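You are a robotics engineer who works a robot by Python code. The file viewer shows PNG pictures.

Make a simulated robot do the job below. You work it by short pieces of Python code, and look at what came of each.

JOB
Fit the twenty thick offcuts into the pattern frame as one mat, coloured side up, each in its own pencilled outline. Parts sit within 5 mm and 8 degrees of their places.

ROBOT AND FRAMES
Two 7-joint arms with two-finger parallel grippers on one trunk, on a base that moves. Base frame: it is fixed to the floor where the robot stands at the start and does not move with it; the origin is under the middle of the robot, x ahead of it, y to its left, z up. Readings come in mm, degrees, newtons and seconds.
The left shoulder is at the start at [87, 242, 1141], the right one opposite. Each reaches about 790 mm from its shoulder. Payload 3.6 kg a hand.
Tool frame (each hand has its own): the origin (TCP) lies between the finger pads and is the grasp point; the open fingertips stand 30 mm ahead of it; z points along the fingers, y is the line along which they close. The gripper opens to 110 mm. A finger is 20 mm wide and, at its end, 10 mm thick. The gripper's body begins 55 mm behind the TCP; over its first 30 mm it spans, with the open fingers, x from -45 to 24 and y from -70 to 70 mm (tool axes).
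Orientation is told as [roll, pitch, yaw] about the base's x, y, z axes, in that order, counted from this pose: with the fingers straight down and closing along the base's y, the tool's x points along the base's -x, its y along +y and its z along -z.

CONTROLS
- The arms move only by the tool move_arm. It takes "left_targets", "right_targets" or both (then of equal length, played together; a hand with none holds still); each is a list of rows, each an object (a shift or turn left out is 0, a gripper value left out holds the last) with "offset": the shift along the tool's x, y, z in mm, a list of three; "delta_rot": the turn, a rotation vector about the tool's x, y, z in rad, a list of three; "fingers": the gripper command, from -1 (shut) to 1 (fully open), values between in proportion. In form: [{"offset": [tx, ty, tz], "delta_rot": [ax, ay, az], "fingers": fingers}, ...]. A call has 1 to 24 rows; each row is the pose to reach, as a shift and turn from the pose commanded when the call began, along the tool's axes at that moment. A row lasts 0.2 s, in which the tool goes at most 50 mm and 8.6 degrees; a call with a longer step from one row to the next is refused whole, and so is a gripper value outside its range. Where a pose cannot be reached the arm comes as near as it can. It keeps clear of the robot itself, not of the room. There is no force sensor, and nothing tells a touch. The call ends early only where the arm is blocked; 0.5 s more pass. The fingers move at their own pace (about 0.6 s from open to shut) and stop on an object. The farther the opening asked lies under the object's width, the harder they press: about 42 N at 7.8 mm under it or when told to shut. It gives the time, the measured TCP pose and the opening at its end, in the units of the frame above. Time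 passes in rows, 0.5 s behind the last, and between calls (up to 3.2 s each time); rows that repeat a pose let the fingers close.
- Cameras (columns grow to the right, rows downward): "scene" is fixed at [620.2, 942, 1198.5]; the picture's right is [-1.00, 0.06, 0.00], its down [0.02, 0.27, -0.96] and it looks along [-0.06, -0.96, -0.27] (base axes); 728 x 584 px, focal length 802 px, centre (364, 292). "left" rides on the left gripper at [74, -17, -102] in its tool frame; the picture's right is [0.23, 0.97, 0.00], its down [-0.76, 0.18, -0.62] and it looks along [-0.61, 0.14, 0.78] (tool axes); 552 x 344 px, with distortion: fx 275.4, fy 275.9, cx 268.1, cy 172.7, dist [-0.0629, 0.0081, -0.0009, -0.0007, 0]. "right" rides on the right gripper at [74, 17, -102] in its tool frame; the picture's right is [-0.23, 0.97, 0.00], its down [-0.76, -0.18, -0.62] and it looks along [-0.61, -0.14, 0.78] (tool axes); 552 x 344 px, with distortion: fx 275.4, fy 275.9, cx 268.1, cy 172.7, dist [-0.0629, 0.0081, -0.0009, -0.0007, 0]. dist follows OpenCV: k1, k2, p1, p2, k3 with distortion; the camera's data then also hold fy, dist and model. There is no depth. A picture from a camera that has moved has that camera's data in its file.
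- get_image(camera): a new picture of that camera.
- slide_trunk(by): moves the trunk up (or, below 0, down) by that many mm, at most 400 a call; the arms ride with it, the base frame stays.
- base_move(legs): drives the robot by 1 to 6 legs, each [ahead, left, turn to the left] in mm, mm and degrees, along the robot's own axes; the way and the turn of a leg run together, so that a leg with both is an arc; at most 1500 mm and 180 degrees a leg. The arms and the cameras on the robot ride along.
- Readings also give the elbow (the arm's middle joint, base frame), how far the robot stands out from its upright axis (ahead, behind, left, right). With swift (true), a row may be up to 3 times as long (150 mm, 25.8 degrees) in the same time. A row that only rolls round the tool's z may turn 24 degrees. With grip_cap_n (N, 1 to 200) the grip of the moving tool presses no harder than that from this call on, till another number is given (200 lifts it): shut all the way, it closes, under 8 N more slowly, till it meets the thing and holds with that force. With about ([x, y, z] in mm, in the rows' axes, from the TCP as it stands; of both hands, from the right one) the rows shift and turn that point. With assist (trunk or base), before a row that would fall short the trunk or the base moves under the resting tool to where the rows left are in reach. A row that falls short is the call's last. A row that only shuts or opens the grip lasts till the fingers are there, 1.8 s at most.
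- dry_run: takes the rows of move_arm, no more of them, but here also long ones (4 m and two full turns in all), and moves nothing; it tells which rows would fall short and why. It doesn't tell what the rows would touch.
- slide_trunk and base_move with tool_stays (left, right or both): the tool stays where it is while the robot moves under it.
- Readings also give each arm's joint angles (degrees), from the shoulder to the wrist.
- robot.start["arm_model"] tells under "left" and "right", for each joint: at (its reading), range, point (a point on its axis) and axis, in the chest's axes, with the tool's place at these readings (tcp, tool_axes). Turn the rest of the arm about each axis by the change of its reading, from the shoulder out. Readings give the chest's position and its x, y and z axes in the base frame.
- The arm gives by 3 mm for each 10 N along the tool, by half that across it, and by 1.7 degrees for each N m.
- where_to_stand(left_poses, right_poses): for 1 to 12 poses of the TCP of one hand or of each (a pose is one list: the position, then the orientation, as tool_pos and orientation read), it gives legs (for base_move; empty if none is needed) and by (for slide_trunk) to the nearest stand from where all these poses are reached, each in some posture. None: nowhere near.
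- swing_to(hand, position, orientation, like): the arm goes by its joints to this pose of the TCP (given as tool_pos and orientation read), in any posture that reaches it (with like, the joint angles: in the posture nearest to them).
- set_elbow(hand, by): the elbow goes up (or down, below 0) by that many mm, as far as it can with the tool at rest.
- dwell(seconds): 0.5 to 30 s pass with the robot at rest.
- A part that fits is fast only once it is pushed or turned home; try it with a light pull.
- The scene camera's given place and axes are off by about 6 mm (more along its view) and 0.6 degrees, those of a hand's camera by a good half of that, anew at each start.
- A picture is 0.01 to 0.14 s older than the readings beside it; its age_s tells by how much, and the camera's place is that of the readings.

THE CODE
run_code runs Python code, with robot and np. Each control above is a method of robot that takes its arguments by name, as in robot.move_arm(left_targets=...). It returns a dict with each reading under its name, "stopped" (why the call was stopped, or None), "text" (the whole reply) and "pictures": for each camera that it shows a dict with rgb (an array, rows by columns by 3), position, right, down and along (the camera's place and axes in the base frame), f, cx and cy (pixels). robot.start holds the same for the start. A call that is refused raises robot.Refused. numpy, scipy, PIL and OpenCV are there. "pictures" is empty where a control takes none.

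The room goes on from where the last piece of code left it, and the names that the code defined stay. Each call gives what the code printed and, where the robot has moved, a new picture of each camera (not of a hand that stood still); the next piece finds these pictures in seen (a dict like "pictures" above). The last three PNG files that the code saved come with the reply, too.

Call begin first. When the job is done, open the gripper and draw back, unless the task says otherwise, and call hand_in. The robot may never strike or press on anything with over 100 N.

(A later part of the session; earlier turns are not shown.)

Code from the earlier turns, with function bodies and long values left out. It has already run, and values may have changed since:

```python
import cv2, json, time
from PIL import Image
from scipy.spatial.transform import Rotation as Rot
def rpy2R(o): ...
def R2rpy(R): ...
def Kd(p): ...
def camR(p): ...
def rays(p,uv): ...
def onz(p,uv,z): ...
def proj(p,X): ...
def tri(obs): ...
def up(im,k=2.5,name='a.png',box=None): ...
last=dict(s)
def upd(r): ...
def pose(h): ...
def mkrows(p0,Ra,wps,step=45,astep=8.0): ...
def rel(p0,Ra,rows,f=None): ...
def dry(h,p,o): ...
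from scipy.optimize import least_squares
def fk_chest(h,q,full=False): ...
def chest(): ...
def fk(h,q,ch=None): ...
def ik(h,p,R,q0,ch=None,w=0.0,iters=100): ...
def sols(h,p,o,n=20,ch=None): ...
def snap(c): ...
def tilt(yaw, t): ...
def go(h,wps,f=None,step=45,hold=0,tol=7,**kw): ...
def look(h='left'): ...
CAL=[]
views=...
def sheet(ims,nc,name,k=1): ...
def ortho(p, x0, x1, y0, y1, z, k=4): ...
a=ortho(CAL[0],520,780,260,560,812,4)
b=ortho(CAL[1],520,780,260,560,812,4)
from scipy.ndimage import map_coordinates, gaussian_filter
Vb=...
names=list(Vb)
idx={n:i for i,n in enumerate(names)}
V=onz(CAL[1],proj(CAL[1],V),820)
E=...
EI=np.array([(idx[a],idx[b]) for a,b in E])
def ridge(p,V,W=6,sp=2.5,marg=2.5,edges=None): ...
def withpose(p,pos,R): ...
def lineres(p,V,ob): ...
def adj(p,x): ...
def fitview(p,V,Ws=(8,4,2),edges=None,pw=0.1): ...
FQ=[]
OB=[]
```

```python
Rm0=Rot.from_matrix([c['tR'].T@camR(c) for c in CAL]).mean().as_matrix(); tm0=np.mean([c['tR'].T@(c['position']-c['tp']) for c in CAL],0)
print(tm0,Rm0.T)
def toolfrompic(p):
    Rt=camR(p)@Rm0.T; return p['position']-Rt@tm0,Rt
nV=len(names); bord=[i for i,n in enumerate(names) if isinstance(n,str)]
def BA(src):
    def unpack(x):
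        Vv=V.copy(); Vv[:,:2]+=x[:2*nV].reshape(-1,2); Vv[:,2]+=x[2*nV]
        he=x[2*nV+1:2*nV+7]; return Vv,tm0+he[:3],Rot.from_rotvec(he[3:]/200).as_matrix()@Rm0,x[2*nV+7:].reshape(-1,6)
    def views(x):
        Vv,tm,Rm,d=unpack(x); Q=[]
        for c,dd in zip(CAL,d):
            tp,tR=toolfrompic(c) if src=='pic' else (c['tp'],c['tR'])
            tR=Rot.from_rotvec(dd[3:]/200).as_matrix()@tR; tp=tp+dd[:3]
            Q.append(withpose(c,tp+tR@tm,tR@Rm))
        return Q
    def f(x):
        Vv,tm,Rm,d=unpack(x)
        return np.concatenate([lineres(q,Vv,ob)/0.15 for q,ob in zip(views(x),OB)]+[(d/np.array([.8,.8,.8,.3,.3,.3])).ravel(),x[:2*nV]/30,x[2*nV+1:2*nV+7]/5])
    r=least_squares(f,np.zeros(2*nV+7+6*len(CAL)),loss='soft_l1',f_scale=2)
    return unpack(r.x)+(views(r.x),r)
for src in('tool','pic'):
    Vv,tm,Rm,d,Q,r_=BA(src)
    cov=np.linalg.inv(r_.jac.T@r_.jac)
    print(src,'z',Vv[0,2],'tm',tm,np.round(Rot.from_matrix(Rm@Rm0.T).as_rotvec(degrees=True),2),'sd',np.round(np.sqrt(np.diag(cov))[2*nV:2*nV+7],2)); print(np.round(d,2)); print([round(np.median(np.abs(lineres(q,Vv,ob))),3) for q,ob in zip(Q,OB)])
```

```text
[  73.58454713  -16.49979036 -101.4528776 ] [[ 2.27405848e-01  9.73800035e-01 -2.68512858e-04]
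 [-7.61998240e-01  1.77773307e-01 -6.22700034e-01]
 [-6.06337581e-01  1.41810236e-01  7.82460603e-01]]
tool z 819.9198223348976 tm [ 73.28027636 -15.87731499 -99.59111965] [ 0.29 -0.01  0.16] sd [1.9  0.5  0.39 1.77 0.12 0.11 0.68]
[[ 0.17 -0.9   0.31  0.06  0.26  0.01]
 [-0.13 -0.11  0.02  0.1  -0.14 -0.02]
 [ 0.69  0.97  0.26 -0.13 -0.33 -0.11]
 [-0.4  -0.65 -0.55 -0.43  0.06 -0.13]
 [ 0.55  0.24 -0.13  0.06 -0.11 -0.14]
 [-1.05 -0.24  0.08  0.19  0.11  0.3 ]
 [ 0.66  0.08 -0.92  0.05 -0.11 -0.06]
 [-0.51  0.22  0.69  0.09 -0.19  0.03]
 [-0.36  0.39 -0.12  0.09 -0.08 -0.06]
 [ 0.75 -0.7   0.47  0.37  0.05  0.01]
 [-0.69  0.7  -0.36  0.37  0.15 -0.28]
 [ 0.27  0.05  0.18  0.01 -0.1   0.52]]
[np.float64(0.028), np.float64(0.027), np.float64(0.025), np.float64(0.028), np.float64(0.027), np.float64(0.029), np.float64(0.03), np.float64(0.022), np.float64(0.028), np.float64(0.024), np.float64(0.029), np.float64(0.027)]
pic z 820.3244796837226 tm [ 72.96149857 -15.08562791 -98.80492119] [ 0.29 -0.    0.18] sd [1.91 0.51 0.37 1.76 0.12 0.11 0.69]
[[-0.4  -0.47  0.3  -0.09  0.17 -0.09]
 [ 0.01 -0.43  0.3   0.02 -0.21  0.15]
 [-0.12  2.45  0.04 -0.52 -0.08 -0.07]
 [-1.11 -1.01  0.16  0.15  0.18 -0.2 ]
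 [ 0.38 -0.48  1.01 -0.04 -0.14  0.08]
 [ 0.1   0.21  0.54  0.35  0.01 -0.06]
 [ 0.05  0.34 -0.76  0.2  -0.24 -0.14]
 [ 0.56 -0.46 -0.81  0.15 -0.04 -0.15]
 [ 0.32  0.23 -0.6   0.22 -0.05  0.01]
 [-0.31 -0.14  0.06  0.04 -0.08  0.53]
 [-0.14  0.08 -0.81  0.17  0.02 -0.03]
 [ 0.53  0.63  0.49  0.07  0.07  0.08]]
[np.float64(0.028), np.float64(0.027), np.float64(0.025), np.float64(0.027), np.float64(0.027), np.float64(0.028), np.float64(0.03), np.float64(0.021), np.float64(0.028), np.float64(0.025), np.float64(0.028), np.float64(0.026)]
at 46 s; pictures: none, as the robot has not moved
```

```python
Vv,tm,Rm,d,Q,r_=BA('tool'); V=Vv.copy(); FQ=Q
go('left',[([620,400,900],tilt(0,-10))])
def grip(f,h='left',n=1,**kw):
    return upd(robot.move_arm(**{h+'_targets':[{'fingers':float(f)}]*n},**kw))
FG=[]
for f in (1,0.4,0,-0.4,-0.8):
    grip(f,n=2); c=look(); FG.append(c); print(f,c['w'],c['tp'],c['position'])
sheet([c['rgb'][60:220,130:420] for c in FG[:4]],2,'a.png',3)
```

```text
1 110.2 [621.4 399.2 902.9] [ 565.9  382.5 1014.3]
0.4 77.0 [620.7 399.3 902.5] [ 566.6  381.9 1014.9]
0 54.9 [620.7 398.6 902.3] [ 567.5  382.3 1014. ]
-0.4 33.0 [621.1 398.5 901.8] [ 568.   382.2 1013.6]
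-0.8 10.8 [621.  398.6 901.9] [ 567.9  382.3 1013.7]
at 51 s; pictures: scene, left, a.png
```

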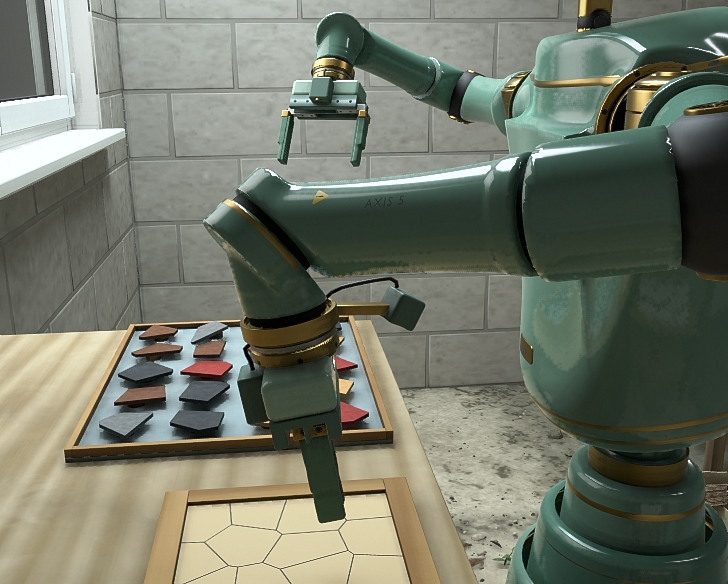

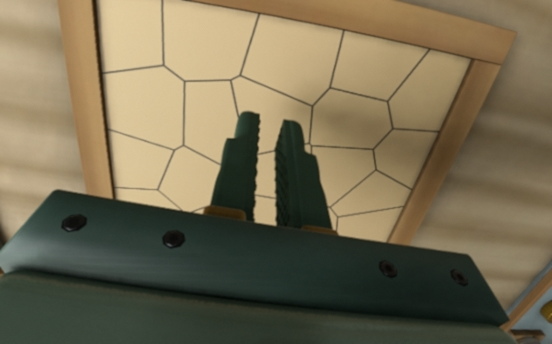

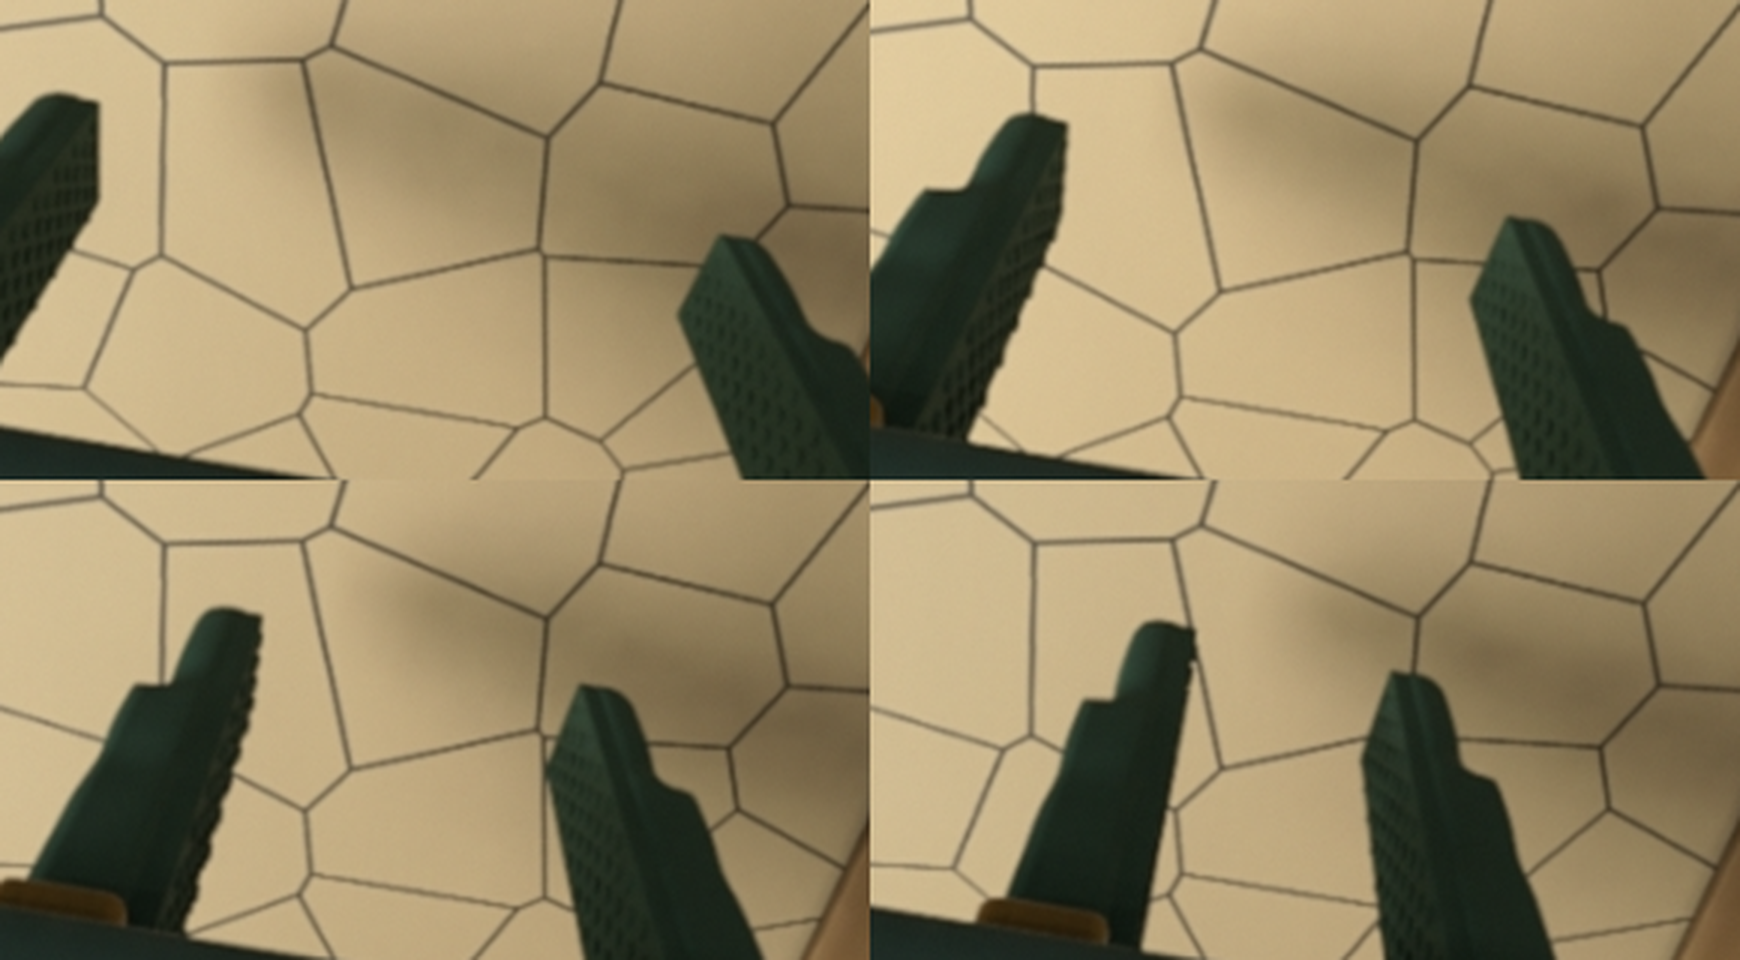

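```python
fo=[(110.2,-1,1,163.0,94.0),(110.2,-1,-1,163,126.3),(110.2,1,1,369.7,137.7),(110.2,1,-1,355.7,164.0),(77,-1,1,195.7,100.7),(77,1,1,342.3,131.3),(77,1,-1,329.7,159),(54.9,-1,1,217.3,104.7),(54.9,1,1,323,127.7),(54.9,1,-1,311.7,155.7),(33,-1,1,238,109.3),(33,1,1,304,123.3),(33,1,-1,293.3,153)]
def f(x):
    q=withpose(CAL[0],x[:3],Rm)
    return np.concatenate([proj(q,[sx*x[3],sy*(w/2+x[4]),30])[0]-(u,v) for w,sy,sx,u,v in fo])
r_=least_squares(f,np.r_[tm,10,0]); print(r_.x,np.round(r_.fun,1),tm)
print(np.sqrt(np.diag(np.linalg.inv(r_.jac.T@r_.jac)))*0.3)
for c in FG:
    q,ob,x=fitview(withpose(c,c['tp']+c['tR']@tm,c['tR']@Rm),V); tR=camR(q)@Rm.T; print(np.round(q['position']-tR@tm,2),np.round(R2rpy(tR),2),c['tp'],np.round(R2rpy(c['tR']),2),np.round(toolfrompic(c)[0],1))
```

```text
[  74.50440817  -16.22921547 -101.88288535    9.58488898    1.29044549] [-0.1 -0.2 -0.1  0.3 -0.1 -0.1 -0.2  0.4  0.  -0.2 -0.2  0.3 -0.1  0.3
 -0.1  0.3  0.1 -0.3  0.2  0.   0.2  0.  -0.2 -0.   0.5 -0.8] [ 73.28027636 -15.87731499 -99.59111965]
[0.23893799 0.0633905  0.41815414 0.06138227 0.12680439]
[621.62 398.75 902.67] [0.17 9.95 0.22] [621.4 399.2 902.9] [0.2 9.9 0.2] [620.7 399.4 901.7]
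[620.96 398.83 902.23] [0.18 9.95 0.22] [620.7 399.3 902.5] [0.2 9.9 0.2] [621.4 398.8 902.3]
[621.43 398.88 902.83] [ 0.13 10.    0.21] [620.7 398.6 902.3] [0.1 9.9 0.2] [622.2 399.2 901.3]
[621.92 398.81 902.38] [ 0.14 10.04  0.2 ] [621.1 398.5 901.8] [ 0.2 10.   0.2] [622.7 399.1 900.9]
[621.73 398.88 902.45] [ 0.14 10.07  0.2 ] [621.  398.6 901.9] [ 0.2 10.   0.2] [622.5 399.2 900.9]
at 51 s; pictures: none, as the robot has not moved
```

```python
tmf=r_.x[:3].copy()
def BA2():
    def unpack(x):
        Vv=V.copy(); Vv[:,:2]+=x[:2*nV].reshape(-1,2); Vv[:,2]+=x[2*nV]
        he=x[2*nV+1:2*nV+7]; return Vv,tmf+he[:3],Rot.from_rotvec(he[3:]/200).as_matrix()@Rm,x[2*nV+7:].reshape(-1,6)
    def views(x):
        Vv,t_,R_,d=unpack(x); Q=[]
        for c,dd in zip(CAL,d):
            tR=Rot.from_rotvec(dd[3:]/200).as_matrix()@c['tR']; tp=c['tp']+dd[:3]
            Q.append(withpose(c,tp+tR@t_,tR@R_))
        return Q
    def f(x):
        Vv,t_,R_,d=unpack(x)
        return np.concatenate([lineres(q,Vv,ob)/0.1 for q,ob in zip(views(x),OB)]+[(d/np.array([.7,.7,.7,.25,.25,.25])).ravel(),x[:2*nV]/30,x[2*nV+1:2*nV+7]/np.array([.3,.15,.4,5,5,5])])
    r=least_squares(f,np.zeros(2*nV+7+6*len(CAL)),loss='soft_l1',f_scale=2)
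    return unpack(r.x)+(views(r.x),r)
OB=[ridge(q,V,2) for q in FQ]
V,tm,Rm,d,FQ,r_=BA2(); print(V[0,2],tm); ZF=V[0,2]
def cam(c): return withpose(c,c['tp']+c['tR']@tm,c['tR']@Rm)
# frame rim: look at multi-view rectification at the floor
ims=[ortho(q,520,780,260,560,ZF,4).astype(float) for q in FQ]
A=np.array(ims); ok=(A[...,0]>A[...,1]*1.03)&(A[...,0]>40)
A[~ok]=np.nan
M=np.nan_to_num(np.nanmedian(A,0)).astype(np.uint8).copy()
for n,v in zip(names,V): cv2.putText(M,str(n),(int((560-v[1])*4),int((780-v[0])*4)),0,0.6,(255,0,0),2)
Image.fromarray(M).save('a.png')
print({n:np.round(v[:2],1).tolist() for n,v in zip(names,V)})
```

```text
821.7187162955307 [  73.93120843  -16.17822908 -101.78792098]
code24:25: RuntimeWarning: All-NaN slice encountered
  M=np.nan_to_num(np.nanmedian(A,0)).astype(np.uint8).copy()
{0: [722.2, 352.6], 1: [702.5, 327.4], 2: [698.7, 386.6], 3: [691.2, 388.9], 4: [690.7, 448.7], 5: [685.8, 455.2], 6: [690.5, 473.6], 7: [699.2, 484.1], 8: [672.1, 384.1], 9: [657.7, 393.7], 10: [658.4, 345.0], 11: [663.8, 338.5], 12: [636.6, 438.0], 13: [638.3, 440.1], 14: [630.8, 489.2], 15: [647.2, 498.9], 16: [611.4, 497.3], 17: [593.1, 484.5], 18: [593.7, 439.9], 19: [608.8, 431.8], 20: [599.4, 377.6], 21: [603.8, 371.9], 22: [611.1, 341.6], 23: [603.7, 327.0], 't0': [733.9, 494.5], 't1': [736.4, 431.7], 't2': [738.5, 413.5], 't3': [741.8, 352.3], 'r0': [707.4, 293.3], 'r1': [657.1, 290.6], 'r2': [616.7, 288.0], 'b3': [564.0, 323.4], 'b2': [559.7, 382.5], 'b1': [556.6, 437.2], 'b0': [551.8, 499.2], 'l0': [604.9, 537.9], 'l1': [659.5, 541.4], 'l2': [675.4, 541.9], 'FL': [731.0, 545.9], 'FR': [745.2, 295.3], 'NR': [566.1, 285.0], 'NL': [550.5, 535.3]}
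at 51 s; pictures: a.png
```

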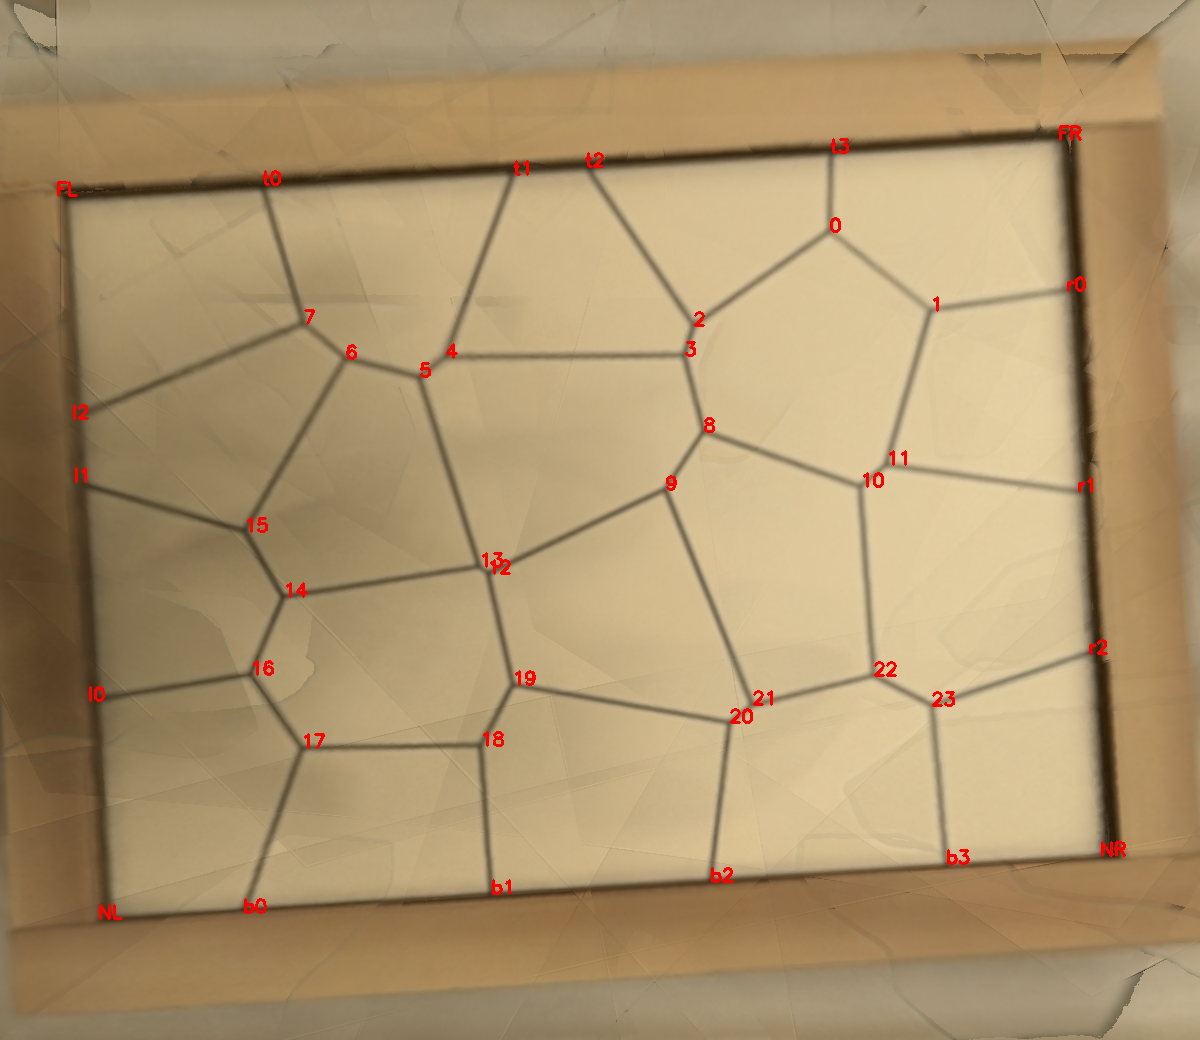

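```python
fa=np.radians(3.25); 
def fr_axes(a): return np.array([np.cos(a),np.sin(a),0]),np.array([-np.sin(a),np.cos(a),0])
fc=V[[idx[n] for n in('FL','FR','NR','NL')]].mean(0)
ex,ey=fr_axes(fa)
# averaged profiles across each wall, in floor-plane coordinates
def wallprof(q,side,t0,t1):
    n,t,h={'far':(ex,ey,90),'near':(-ex,ey,90),'left':(ey,ex,125),'right':(-ey,ex,125)}[side]
    ss=np.arange(-8,45,.1); ts=np.arange(t0,t1,1.)
    X=fc+(h+ss)[:,None,None]*n+ts[None,:,None]*t
    uv=proj(q,X).reshape(len(ss),len(ts),2)
    if uv[...,0].min()<2 or uv[...,0].max()>549 or uv[...,1].min()<2 or uv[...,1].max()>340: return None
    im=q['rgb'].astype(float)
    pr=np.stack([map_coordinates(im[...,k],[uv[...,1],uv[...,0]],order=1) for k in range(3)],-1)
    if (pr[...,1]>pr[...,0]+3).mean()>0.003: return None
    dist=(fc+h*n-q['position'])@n; hh=q['position'][2]-ZF
    return ss+h,pr.mean(1),dist/hh
for side in('far','near','left','right'):
    for i,q in enumerate(FQ):
        for t0 in range(-110 if side in('far','near') else -80,(100 if side in('far','near') else 70),20):
            o=wallprof(q,side,t0,t0+15)
            if o is None: continue
            ss,pr,ct=o; g=np.gradient(gaussian_filter(pr[:,0]+pr[:,1]+pr[:,2],2))
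            m=ss<ss[0]+20; a=np.argmin(g*m); b=np.argmax(g*m)
            gb=np.gradient(gaussian_filter(pr[:,0]-pr[:,2],4)); m2=ss>ss[0]+22; c_=np.argmin(gb*m2)
            print(side,i,t0,'cot %.2f'%ct,'fall %.1f (%.0f) rise %.1f (%.0f) outer %.1f'%(ss[a],g[a],ss[b],g[b],ss[c_]))
```

```text
far 4 -110 cot 0.72 fall 89.4 (-22) rise 92.6 (16) outer 114.5
far 4 -90 cot 0.72 fall 89.4 (-21) rise 92.5 (16) outer 114.4
far 4 -70 cot 0.72 fall 89.3 (-18) rise 92.5 (15) outer 114.4
far 4 -10 cot 0.72 fall 89.2 (-15) rise 92.2 (13) outer 114.2
far 4 10 cot 0.72 fall 89.1 (-14) rise 92.1 (12) outer 114.1
far 4 30 cot 0.72 fall 89.1 (-14) rise 91.9 (11) outer 114.0
far 5 -10 cot 0.46 fall 89.0 (-20) rise 91.2 (17) outer 113.3
far 5 10 cot 0.46 fall 88.9 (-19) rise 91.1 (16) outer 113.1
far 6 -70 cot 0.50 fall 89.4 (-16) rise 91.7 (14) outer 113.5
far 6 -50 cot 0.50 fall 89.3 (-16) rise 91.7 (13) outer 113.5
far 7 -70 cot 0.83 fall 89.6 (-16) rise 92.7 (12) outer 114.7
far 7 -50 cot 0.83 fall 89.5 (-17) rise 92.7 (13) outer 114.9
far 7 30 cot 0.83 fall 89.1 (-17) rise 92.3 (13) outer 114.5
far 7 50 cot 0.83 fall 89.0 (-17) rise 92.3 (13) outer 114.4
far 7 70 cot 0.83 fall 88.8 (-16) rise 92.2 (13) outer 114.4
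far 7 90 cot 0.83 fall 88.7 (-18) rise 92.1 (13) outer 114.3
far 8 -50 cot 0.66 fall 89.4 (-20) rise 92.2 (16) outer 114.2
far 8 -30 cot 0.66 fall 89.3 (-20) rise 92.1 (16) outer 114.1
far 8 -10 cot 0.66 fall 89.1 (-21) rise 92.0 (16) outer 114.1
far 8 10 cot 0.66 fall 89.0 (-21) rise 91.9 (17) outer 114.0
far 9 -110 cot 0.53 fall 89.6 (-21) rise 92.0 (16) outer 114.0
far 9 -90 cot 0.53 fall 89.5 (-22) rise 91.9 (17) outer 113.9
far 9 -70 cot 0.53 fall 89.3 (-22) rise 91.8 (18) outer 113.8
far 9 -50 cot 0.53 fall 89.2 (-24) rise 91.7 (19) outer 113.7
far 10 -70 cot 0.52 fall 89.4 (-15) rise 91.8 (12) outer 113.6
far 10 -50 cot 0.52 fall 89.3 (-15) rise 91.7 (12) outer 113.6
far 10 30 cot 0.52 fall 89.0 (-15) rise 91.3 (12) outer 113.5
far 10 50 cot 0.52 fall 88.9 (-15) rise 91.2 (12) outer 113.3
far 10 70 cot 0.52 fall 88.9 (-15) rise 91.1 (12) outer 113.1
far 10 90 cot 0.52 fall 88.7 (-15) rise 91.0 (12) outer 113.1
near 4 50 cot 0.34 fall 90.2 (-21) rise 91.9 (11) outer 113.9
near 4 70 cot 0.34 fall 90.3 (-19) rise 92.0 (11) outer 114.1
near 4 90 cot 0.34 fall 90.5 (-18) rise 92.2 (11) outer 114.3
near 5 -30 cot 0.55 fall 89.8 (-21) rise 92.1 (11) outer 114.1
near 5 -10 cot 0.55 fall 89.9 (-20) rise 92.2 (10) outer 114.2
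near 5 10 cot 0.55 fall 90.0 (-19) rise 92.3 (10) outer 114.4
near 5 30 cot 0.55 fall 90.1 (-17) rise 92.4 (9) outer 114.6
near 6 30 cot 0.23 fall 89.9 (-16) rise 91.6 (9) outer 113.2
near 6 50 cot 0.23 fall 90.0 (-15) rise 91.7 (8) outer 113.3
near 6 70 cot 0.23 fall 90.2 (-15) rise 92.0 (8) outer 113.5
near 6 90 cot 0.23 fall 90.3 (-14) rise 92.1 (8) outer 113.6
near 8 -50 cot 0.39 fall 89.5 (-21) rise 91.4 (12) outer 113.3
near 8 -30 cot 0.39 fall 89.6 (-20) rise 91.5 (11) outer 113.3
near 9 -70 cot 0.47 fall 89.6 (-17) rise 91.7 (9) outer 134.0
near 9 10 cot 0.47 fall 89.9 (-16) rise 91.9 (9) outer 113.9
near 9 30 cot 0.47 fall 89.8 (-13) rise 92.0 (8) outer 114.0
near 10 -70 cot 0.25 fall 89.3 (-19) rise 90.9 (9) outer 112.5
near 10 -50 cot 0.25 fall 89.4 (-19) rise 91.0 (10) outer 112.6
left 0 -80 cot 0.78 fall 121.7 (-11) rise 124.7 (4) outer 147.0
left 0 -60 cot 0.78 fall 121.8 (-9) rise 124.8 (4) outer 147.2
left 0 -40 cot 0.78 fall 121.8 (-6) rise 124.7 (3) outer 147.1
left 0 -20 cot 0.78 fall 121.9 (-5) rise 124.8 (2) outer 147.3
left 1 -80 cot 0.79 fall 121.7 (-15) rise 124.8 (6) outer 147.1
left 1 -60 cot 0.79 fall 121.8 (-14) rise 124.9 (6) outer 147.2
left 1 -40 cot 0.79 fall 121.9 (-12) rise 125.0 (5) outer 147.3
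left 1 -20 cot 0.79 fall 122.0 (-11) rise 125.1 (5) outer 147.4
left 1 0 cot 0.79 fall 122.1 (-9) rise 125.1 (4) outer 147.6
left 1 20 cot 0.79 fall 122.1 (-7) rise 125.3 (4) outer 147.7
left 1 40 cot 0.79 fall 122.2 (-5) rise 125.4 (3) outer 147.7
left 2 40 cot 1.26 fall 122.1 (-7) rise 127.2 (4) outer 149.7
left 2 60 cot 1.26 fall 122.3 (-7) rise 127.3 (4) outer 149.7
left 3 -60 cot 0.65 fall 121.8 (-17) rise 124.5 (7) outer 146.8
left 3 -40 cot 0.65 fall 121.9 (-12) rise 124.6 (6) outer 146.9
left 3 -20 cot 0.65 fall 121.9 (-9) rise 124.7 (4) outer 146.9
left 3 0 cot 0.65 fall 122.0 (-6) rise 124.7 (3) outer 147.2
left 4 -80 cot 1.08 fall 121.8 (-9) rise 125.7 (4) outer 148.3
left 4 0 cot 1.08 fall 122.1 (-4) rise 125.9 (2) outer 148.7
left 6 -80 cot 0.71 fall 121.8 (-10) rise 124.6 (5) outer 146.8
left 6 20 cot 0.71 fall 122.0 (-5) rise 124.9 (3) outer 147.3
left 11 40 cot 0.82 fall 122.3 (-12) rise 125.7 (6) outer 148.0
left 11 60 cot 0.82 fall 122.4 (-12) rise 125.8 (6) outer 148.1
right 0 -80 cot 0.50 fall 126.6 (-14) rise 129.4 (19) outer 150.9
right 0 -60 cot 0.50 fall 126.6 (-14) rise 129.3 (18) outer 150.9
right 0 -40 cot 0.50 fall 126.5 (-13) rise 129.1 (17) outer 150.7
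right 1 -20 cot 0.46 fall 126.4 (-15) rise 128.9 (20) outer 150.4
right 1 0 cot 0.46 fall 126.4 (-14) rise 128.5 (19) outer 150.3
right 2 -20 cot 0.32 fall 126.4 (-14) rise 128.3 (20) outer 150.1
right 6 20 cot 0.31 fall 126.2 (-14) rise 128.0 (19) outer 149.7
right 6 40 cot 0.31 fall 126.1 (-14) rise 127.9 (19) outer 149.6
right 6 60 cot 0.31 fall 126.0 (-13) rise 127.8 (18) outer 149.5
right 7 -80 cot 0.79 fall 126.8 (-16) rise 130.5 (17) outer 151.9
right 7 -60 cot 0.79 fall 126.8 (-15) rise 130.4 (16) outer 151.8
right 7 20 cot 0.79 fall 126.5 (-14) rise 129.8 (14) outer 151.6
right 8 0 cot 0.90 fall 126.6 (-12) rise 130.1 (11) outer 165.7
right 8 20 cot 0.90 fall 126.3 (-11) rise 130.0 (12) outer 167.0
right 8 40 cot 0.90 fall 126.5 (-13) rise 130.1 (12) outer 168.0
right 8 60 cot 0.90 fall 126.2 (-12) rise 129.8 (11) outer 168.8
right 9 -60 cot 0.89 fall 127.0 (-12) rise 130.5 (11) outer 152.2
right 9 -40 cot 0.89 fall 126.9 (-13) rise 130.4 (11) outer 152.1
right 9 -20 cot 0.89 fall 126.8 (-12) rise 130.3 (11) outer 152.0
right 9 0 cot 0.89 fall 126.7 (-13) rise 130.2 (12) outer 151.9
right 11 -60 cot 0.84 fall 126.6 (-16) rise 130.7 (18) outer 152.2
at 51 s; pictures: none, as the robot has not moved
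```

```python
go('left',[([660,300,1020],[0,0,0])],f=1)
r=upd(robot.slide_trunk(by=-60)); print(r['text'])
```

```text
time_s: 54.0
left_tool_pos: [658.6, 301.3, 959.9]
left_orientation: [-0.3, 0.1, 0.4]
left_gripper_width: 109.8
left_joint angles: [117.9, 66.3, -92.5, 119.5, 139.3, -117.7, 93.5]
left_elbow: [466.9, 514.8, 1116.8]
right_tool_pos: [617.6, -330.1, 1021.4]
right_orientation: [-0.2, -30.0, 70.1]
right_gripper_width: 109.9
right_joint angles: [74.1, 89.7, -38.2, 123.3, -92.0, 99.4, 116.3]
right_elbow: [347.1, -553.7, 1090.7]
trunk travel left (down, up): [-198.0, 565.0]
robot x, y, heading: [210.3, 0.2, -0.2]
stands out: [505.0, 304.0, 582.0, 619.0]
chest position: [298.4, -0.6, 1086.9]
chest axes: [[0.968, -0.0014, -0.2509], [0.0015, 1.0, 0.0001], [0.2509, -0.0005, 0.968]]
at 54 s; pictures: scene, right, left
```

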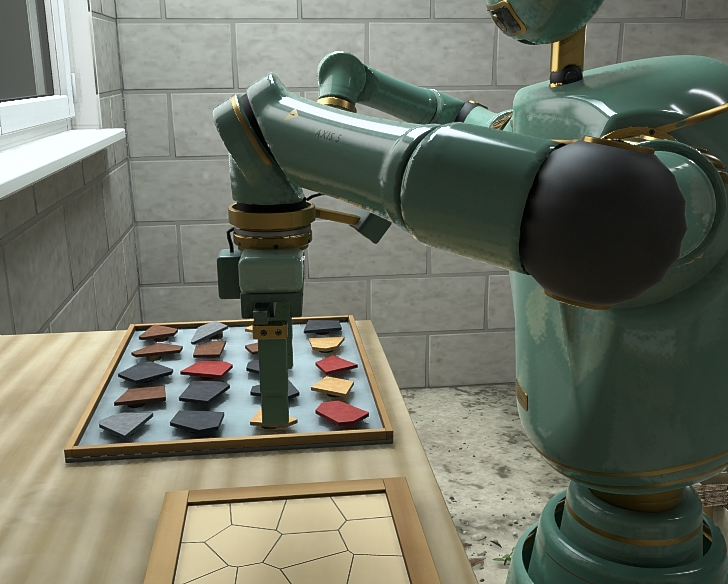

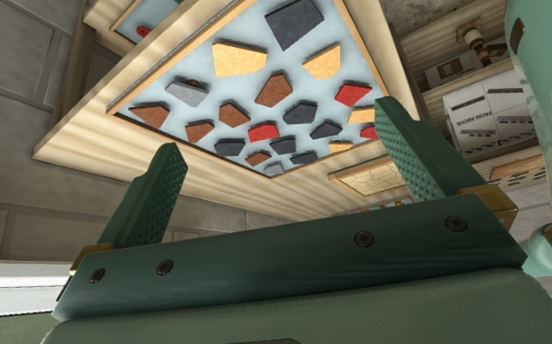

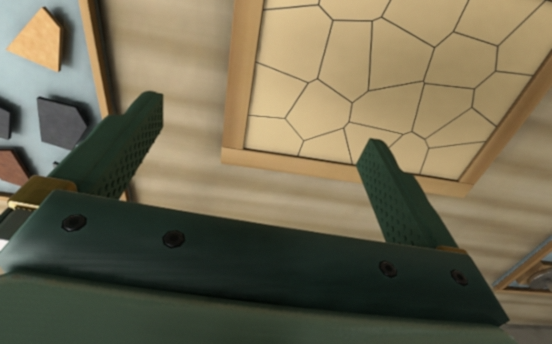

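```python
print(dry('right',[520,-620,1000],tilt(70,-10)))
go('right',[([600,-480,1020],tilt(70,10)),([520,-620,1000],tilt(70,-10))])
c=look('right')
o=ortho(c,0,900,-1000,0,0,1.0)
Image.fromarray(o).save('a.png'); print(last['text'])
```

```text
every row is in reach
taken
at 57 s; pictures: scene, right, a.png
```

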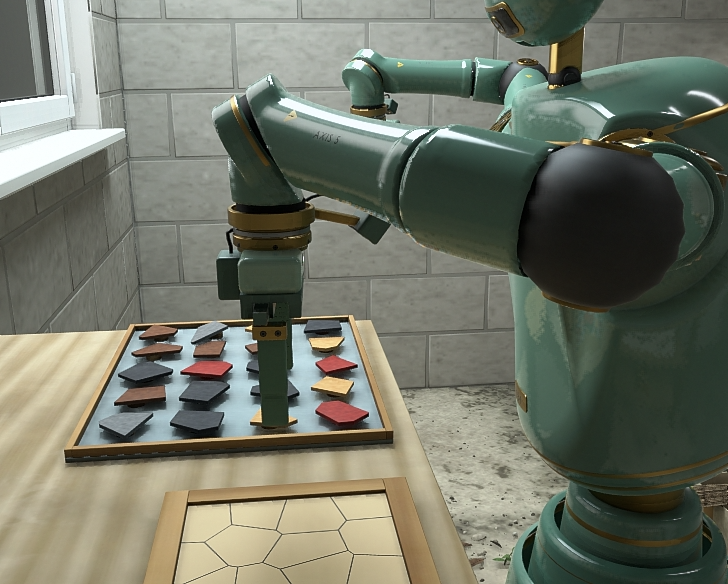

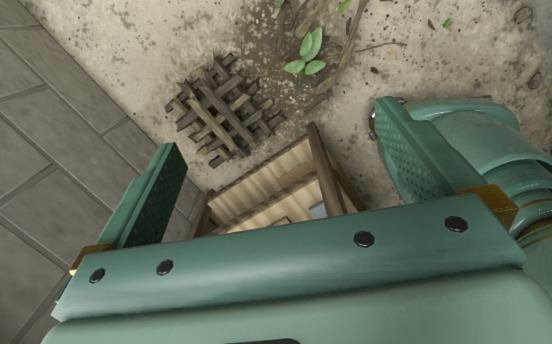

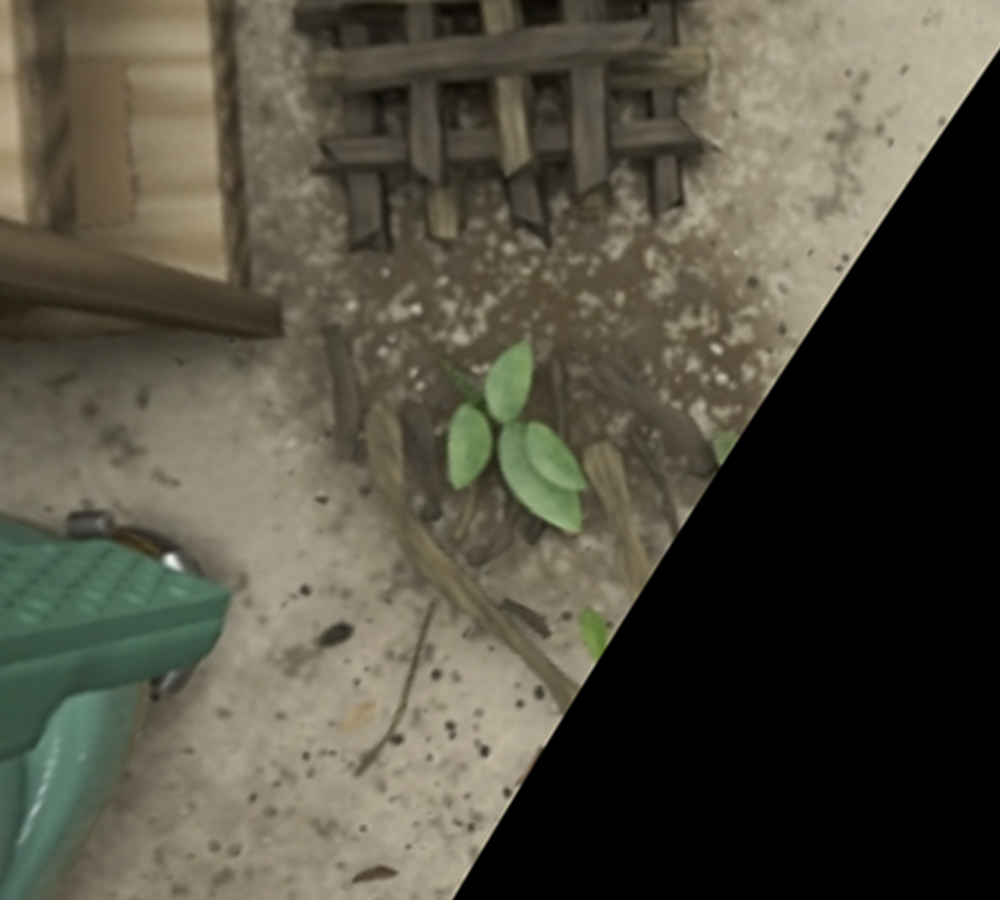

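```python
TR=[]
views=[([660,70,920],tilt(0,-15)),([750,70,920],tilt(0,-15)),([830,70,920],tilt(0,-5)),([780,-40,920],tilt(-20,-8)),([700,-40,920],tilt(-10,-15)),([630,-40,920],tilt(-10,-12)),([640,-140,920],tilt(-25,-12)),([720,-150,920],tilt(-30,-5)),([780,-130,920],tilt(-30,8)),([720,-60,930],tilt(-90,-10)),([740,40,930],tilt(-90,-10)),([720,60,930],tilt(70,-5))]
for p,R in views: 
    t=dry('left',p,R)
    if 'every row' not in t: print(p,t[:200])
```

```text
at 57 s; pictures: scene
```

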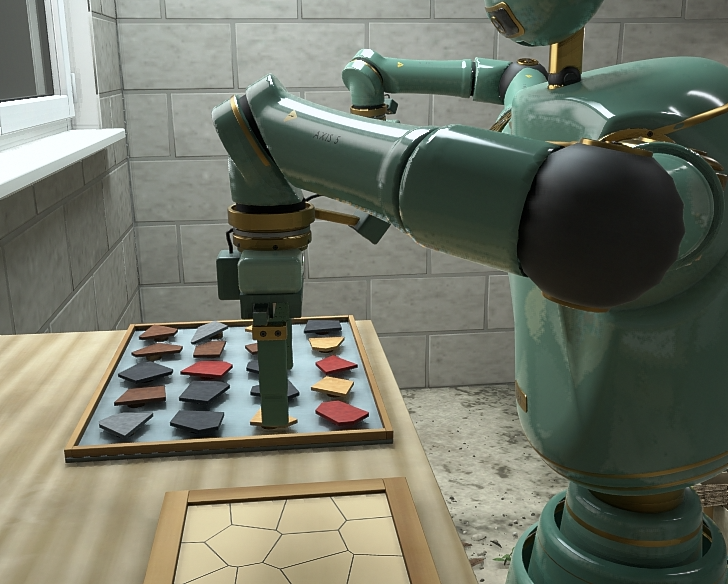

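```python
for p,R in views:
    go('left',[(p,R)],hold=1)
    c=look(); TR.append(c); print(p,c['tp'],c['q'],last['chest position'])
sheet([c['rgb'][:260] for c in TR],3,'a.png')
```

```text
[660, 70, 920] [660.3  70.8 916.7] [113.6, 24.6, -97.4, 101.7, 145.5, -107.1, 109.5] [299.8, -0.5, 1085.9]
[750, 70, 920] [750.5  71.5 920.1] [110.8, 16.4, -96.1, 75.2, 149.2, -117.2, 97.9] [298.8, -1.0, 1088.3]
[830, 70, 920] [830.7  68.9 924.3] [109.0, 8.6, -92.8, 55.4, 137.4, -115.9, 85.5] [298.6, -0.7, 1088.3]
[780, -40, 920] [779.3 -42.  918.1] [107.8, -6.3, -91.2, 51.5, 138.7, -119.6, 78.7] [298.7, -0.9, 1088.3]
[700, -40, 920] [700.  -38.4 919.4] [110.5, 1.0, -94.9, 72.6, 149.2, -115.8, 100.1] [298.7, -0.9, 1088.3]
[630, -40, 920] [628.8 -39.8 920.3] [113.1, 4.9, -95.4, 93.7, 143.7, -106.2, 111.0] [298.8, -0.9, 1088.3]
[640, -140, 920] [ 638.1 -140.2  918.8] [111.1, -16.7, -94.0, 66.0, 146.7, -115.1, 95.6] [298.6, -1.0, 1088.3]
[720, -150, 920] [ 721.2 -152.9  921.9] [108.6, -23.4, -90.4, 42.4, 136.1, -117.1, 75.2] [298.6, -0.9, 1088.3]
[780, -130, 920] [ 779.  -128.9  918.7] [107.3, -14.2, -89.4, 51.8, 119.4, -102.8, 68.5] [298.6, -1.2, 1088.3]
[720, -60, 930] [722.3 -61.5 931.4] [107.5, -6.1, -87.2, 69.7, 136.2, -129.2, 32.1] [298.6, -0.9, 1088.3]
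[740, 40, 930] [741.7  41.1 928.9] [106.3, 11.5, -86.2, 84.4, 135.9, -130.5, 30.1] [300.0, -1.2, 1088.1]
[720, 60, 930] [718.8  60.2 931. ] [130.3, 20.3, -116.1, 98.3, 138.5, -79.9, 160.5] [300.0, -1.5, 1087.7]
at 75 s; pictures: scene, left, a.png
```

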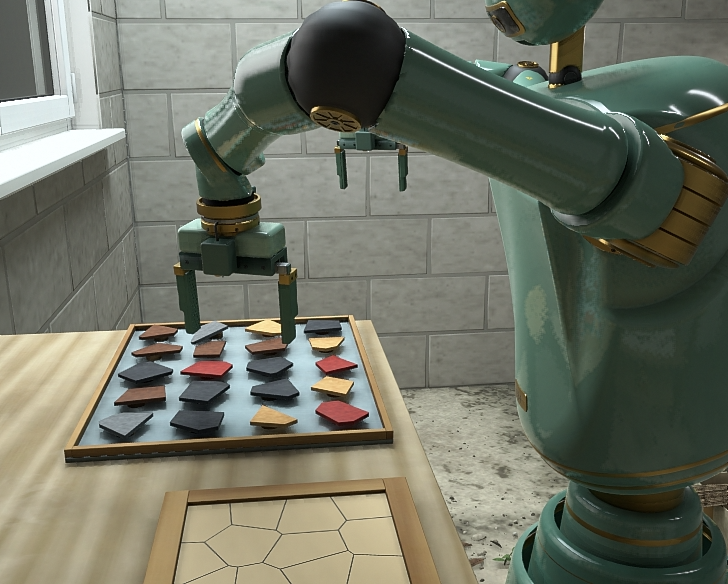

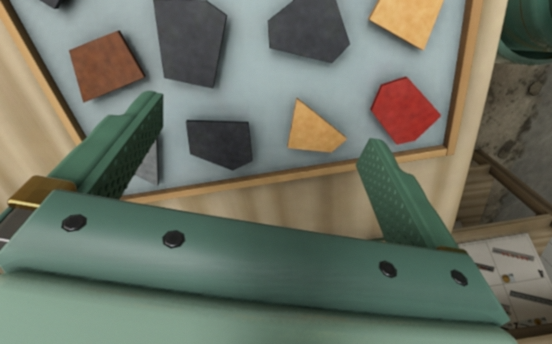

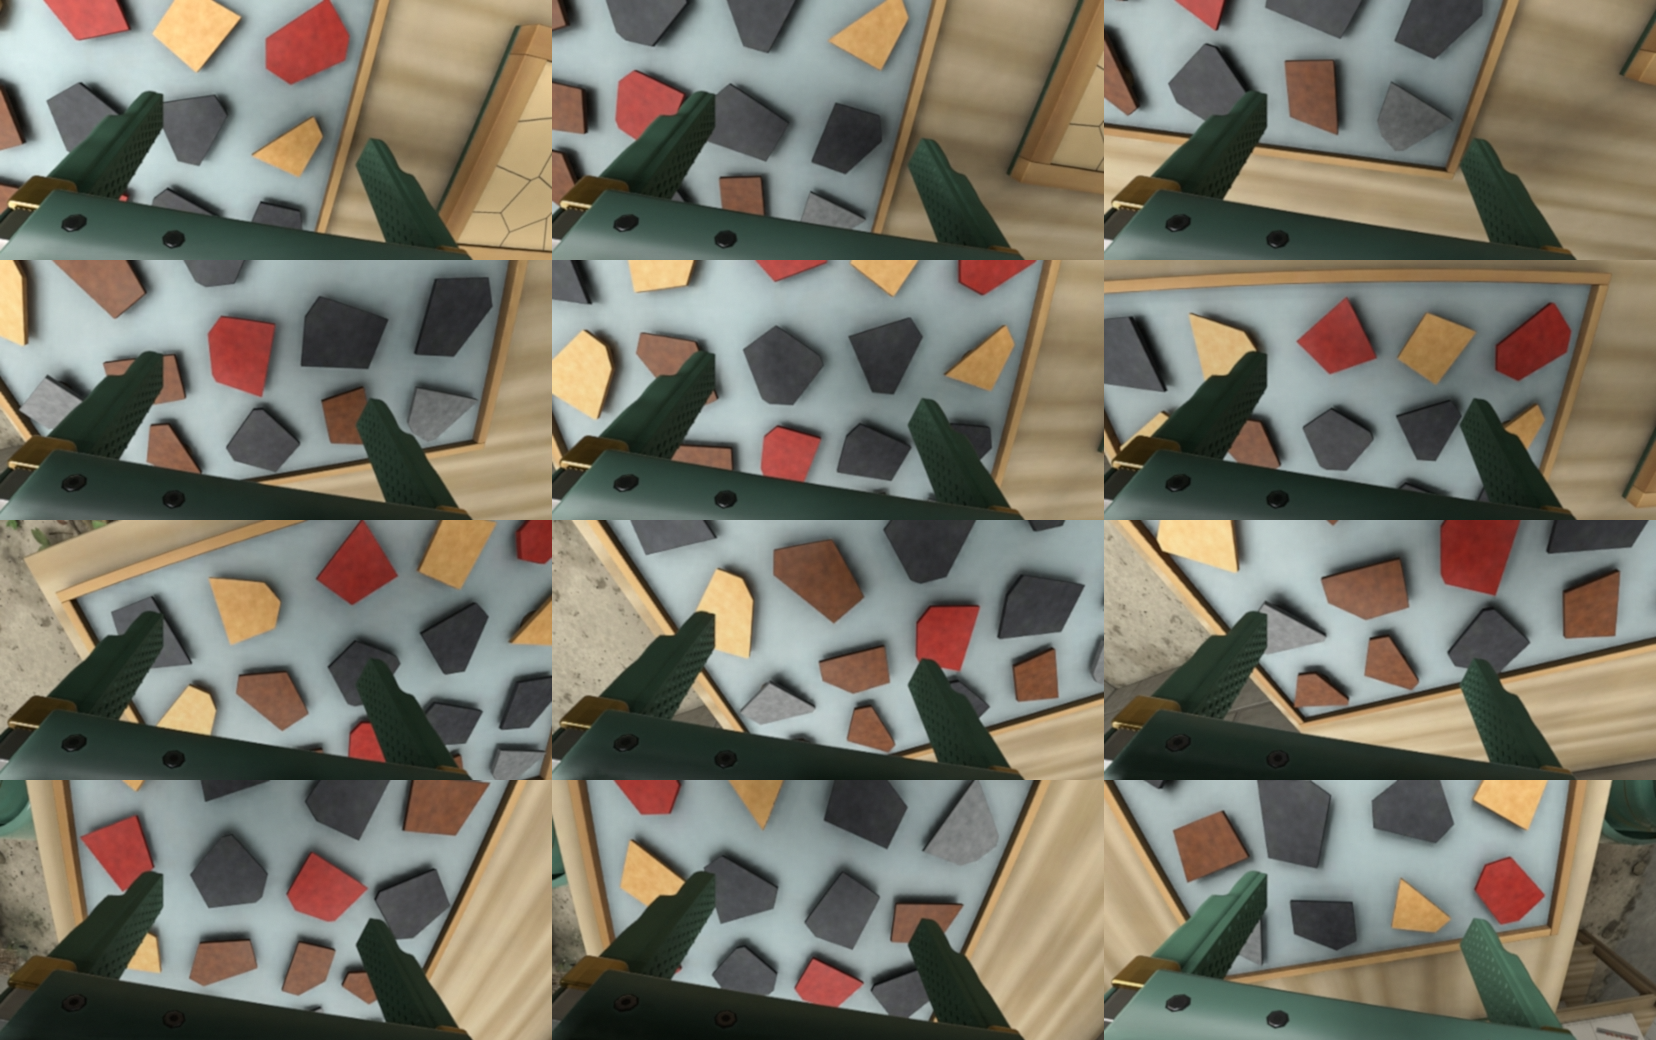

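```python
TC=[cam(c) for c in TR]
print(tri([(TC[0],(197,72)),(TC[4],(341,36)),(TC[5],(332,124))]))
print(tri([(TC[1],(277,40)),(TC[0],(251,155)),(TC[4],(392,114))]))
def gmask(w):
    # gripper silhouette in the left picture for opening w
    m=np.zeros((344,552),np.uint8); q=withpose(CAL[0],tm,Rm)
    cv2.fillPoly(m,[np.array([(0,255),(0,205),(52,188),(472,251),(512,322),(552,344),(0,344)],np.int32)],1)
    for sy in(-1,1):
        for (z0,z1,t0,t1,hx) in[(30,8,-0.3,10.3,10),(8,-45,-0.3,16,11),(-35,-60,-1,22,14)]:
            X=np.array([(x,sy*(w/2+t),z) for x in(-hx,hx) for t in(t0,t1) for z in(z0,z1)])
            cv2.fillConvexPoly(m,cv2.convexHull(np.round(proj(q,X)).astype(np.int32)),1)
    return m
gm=gmask(110); im=TR[3]['rgb'].copy(); im[cv2.morphologyEx(gm,cv2.MORPH_GRADIENT,np.ones((2,2)))>0]=(255,0,0); up(im,2.5,'b.png')
def mosaic(Q,x0,x1,y0,y1,z,k):
    xs=x1-(np.arange(int((x1-x0)*k))+.5)/k; ys=y1-(np.arange(int((y1-y0)*k))+.5)/k
    X,Y=np.meshgrid(xs,ys,indexing='ij'); Pw=np.c_[X.ravel(),Y.ravel(),np.full(X.size,z)]
    acc=np.zeros(X.shape+(3,)); ws=np.zeros(X.shape)+1e-12
    for p in Q:
        cz=(Pw-p['position'])@camR(p); good=((cz[:,2]>10)&(np.abs(cz[:,0]/cz[:,2])<1.3)&(np.abs(cz[:,1]/cz[:,2])<1)).reshape(X.shape)
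        uv=proj(p,Pw).astype(np.float32).reshape(*X.shape,2)
        free=np.pad((1-gmask(p['w']))[1:-1,1:-1],1); dt=np.clip(cv2.distanceTransform(free,cv2.DIST_L2,3)-3,0,12)/12
        w=cv2.remap(dt.astype(np.float32),uv[...,0],uv[...,1],cv2.INTER_LINEAR)*good
        dd=np.linalg.norm(Pw-p['position'],axis=1).reshape(X.shape); w=w**2*(200/dd)**10*((p['position'][2]-z)/dd)**6
        acc+=w[...,None]*cv2.remap(p['rgb'],uv[...,0],uv[...,1],cv2.INTER_CUBIC); ws+=w
    return (acc/ws[...,None]).clip(0,255).astype(np.uint8)
M=mosaic(TC,530,920,-280,180,826,3); Image.fromarray(M).save('a.png')
```

```text
(array([637.93890219,  17.77535598, 819.69878051]), [array([-0.2,  0.3]), array([ 0.5, -0. ]), array([-0.3, -0.3])])
(array([693.60153652,  70.24925727, 817.22069438]), [array([-1.9, -0. ]), array([ 1.3, -0.4]), array([0.5, 0.4])])
at 75 s; pictures: b.png, a.png
```

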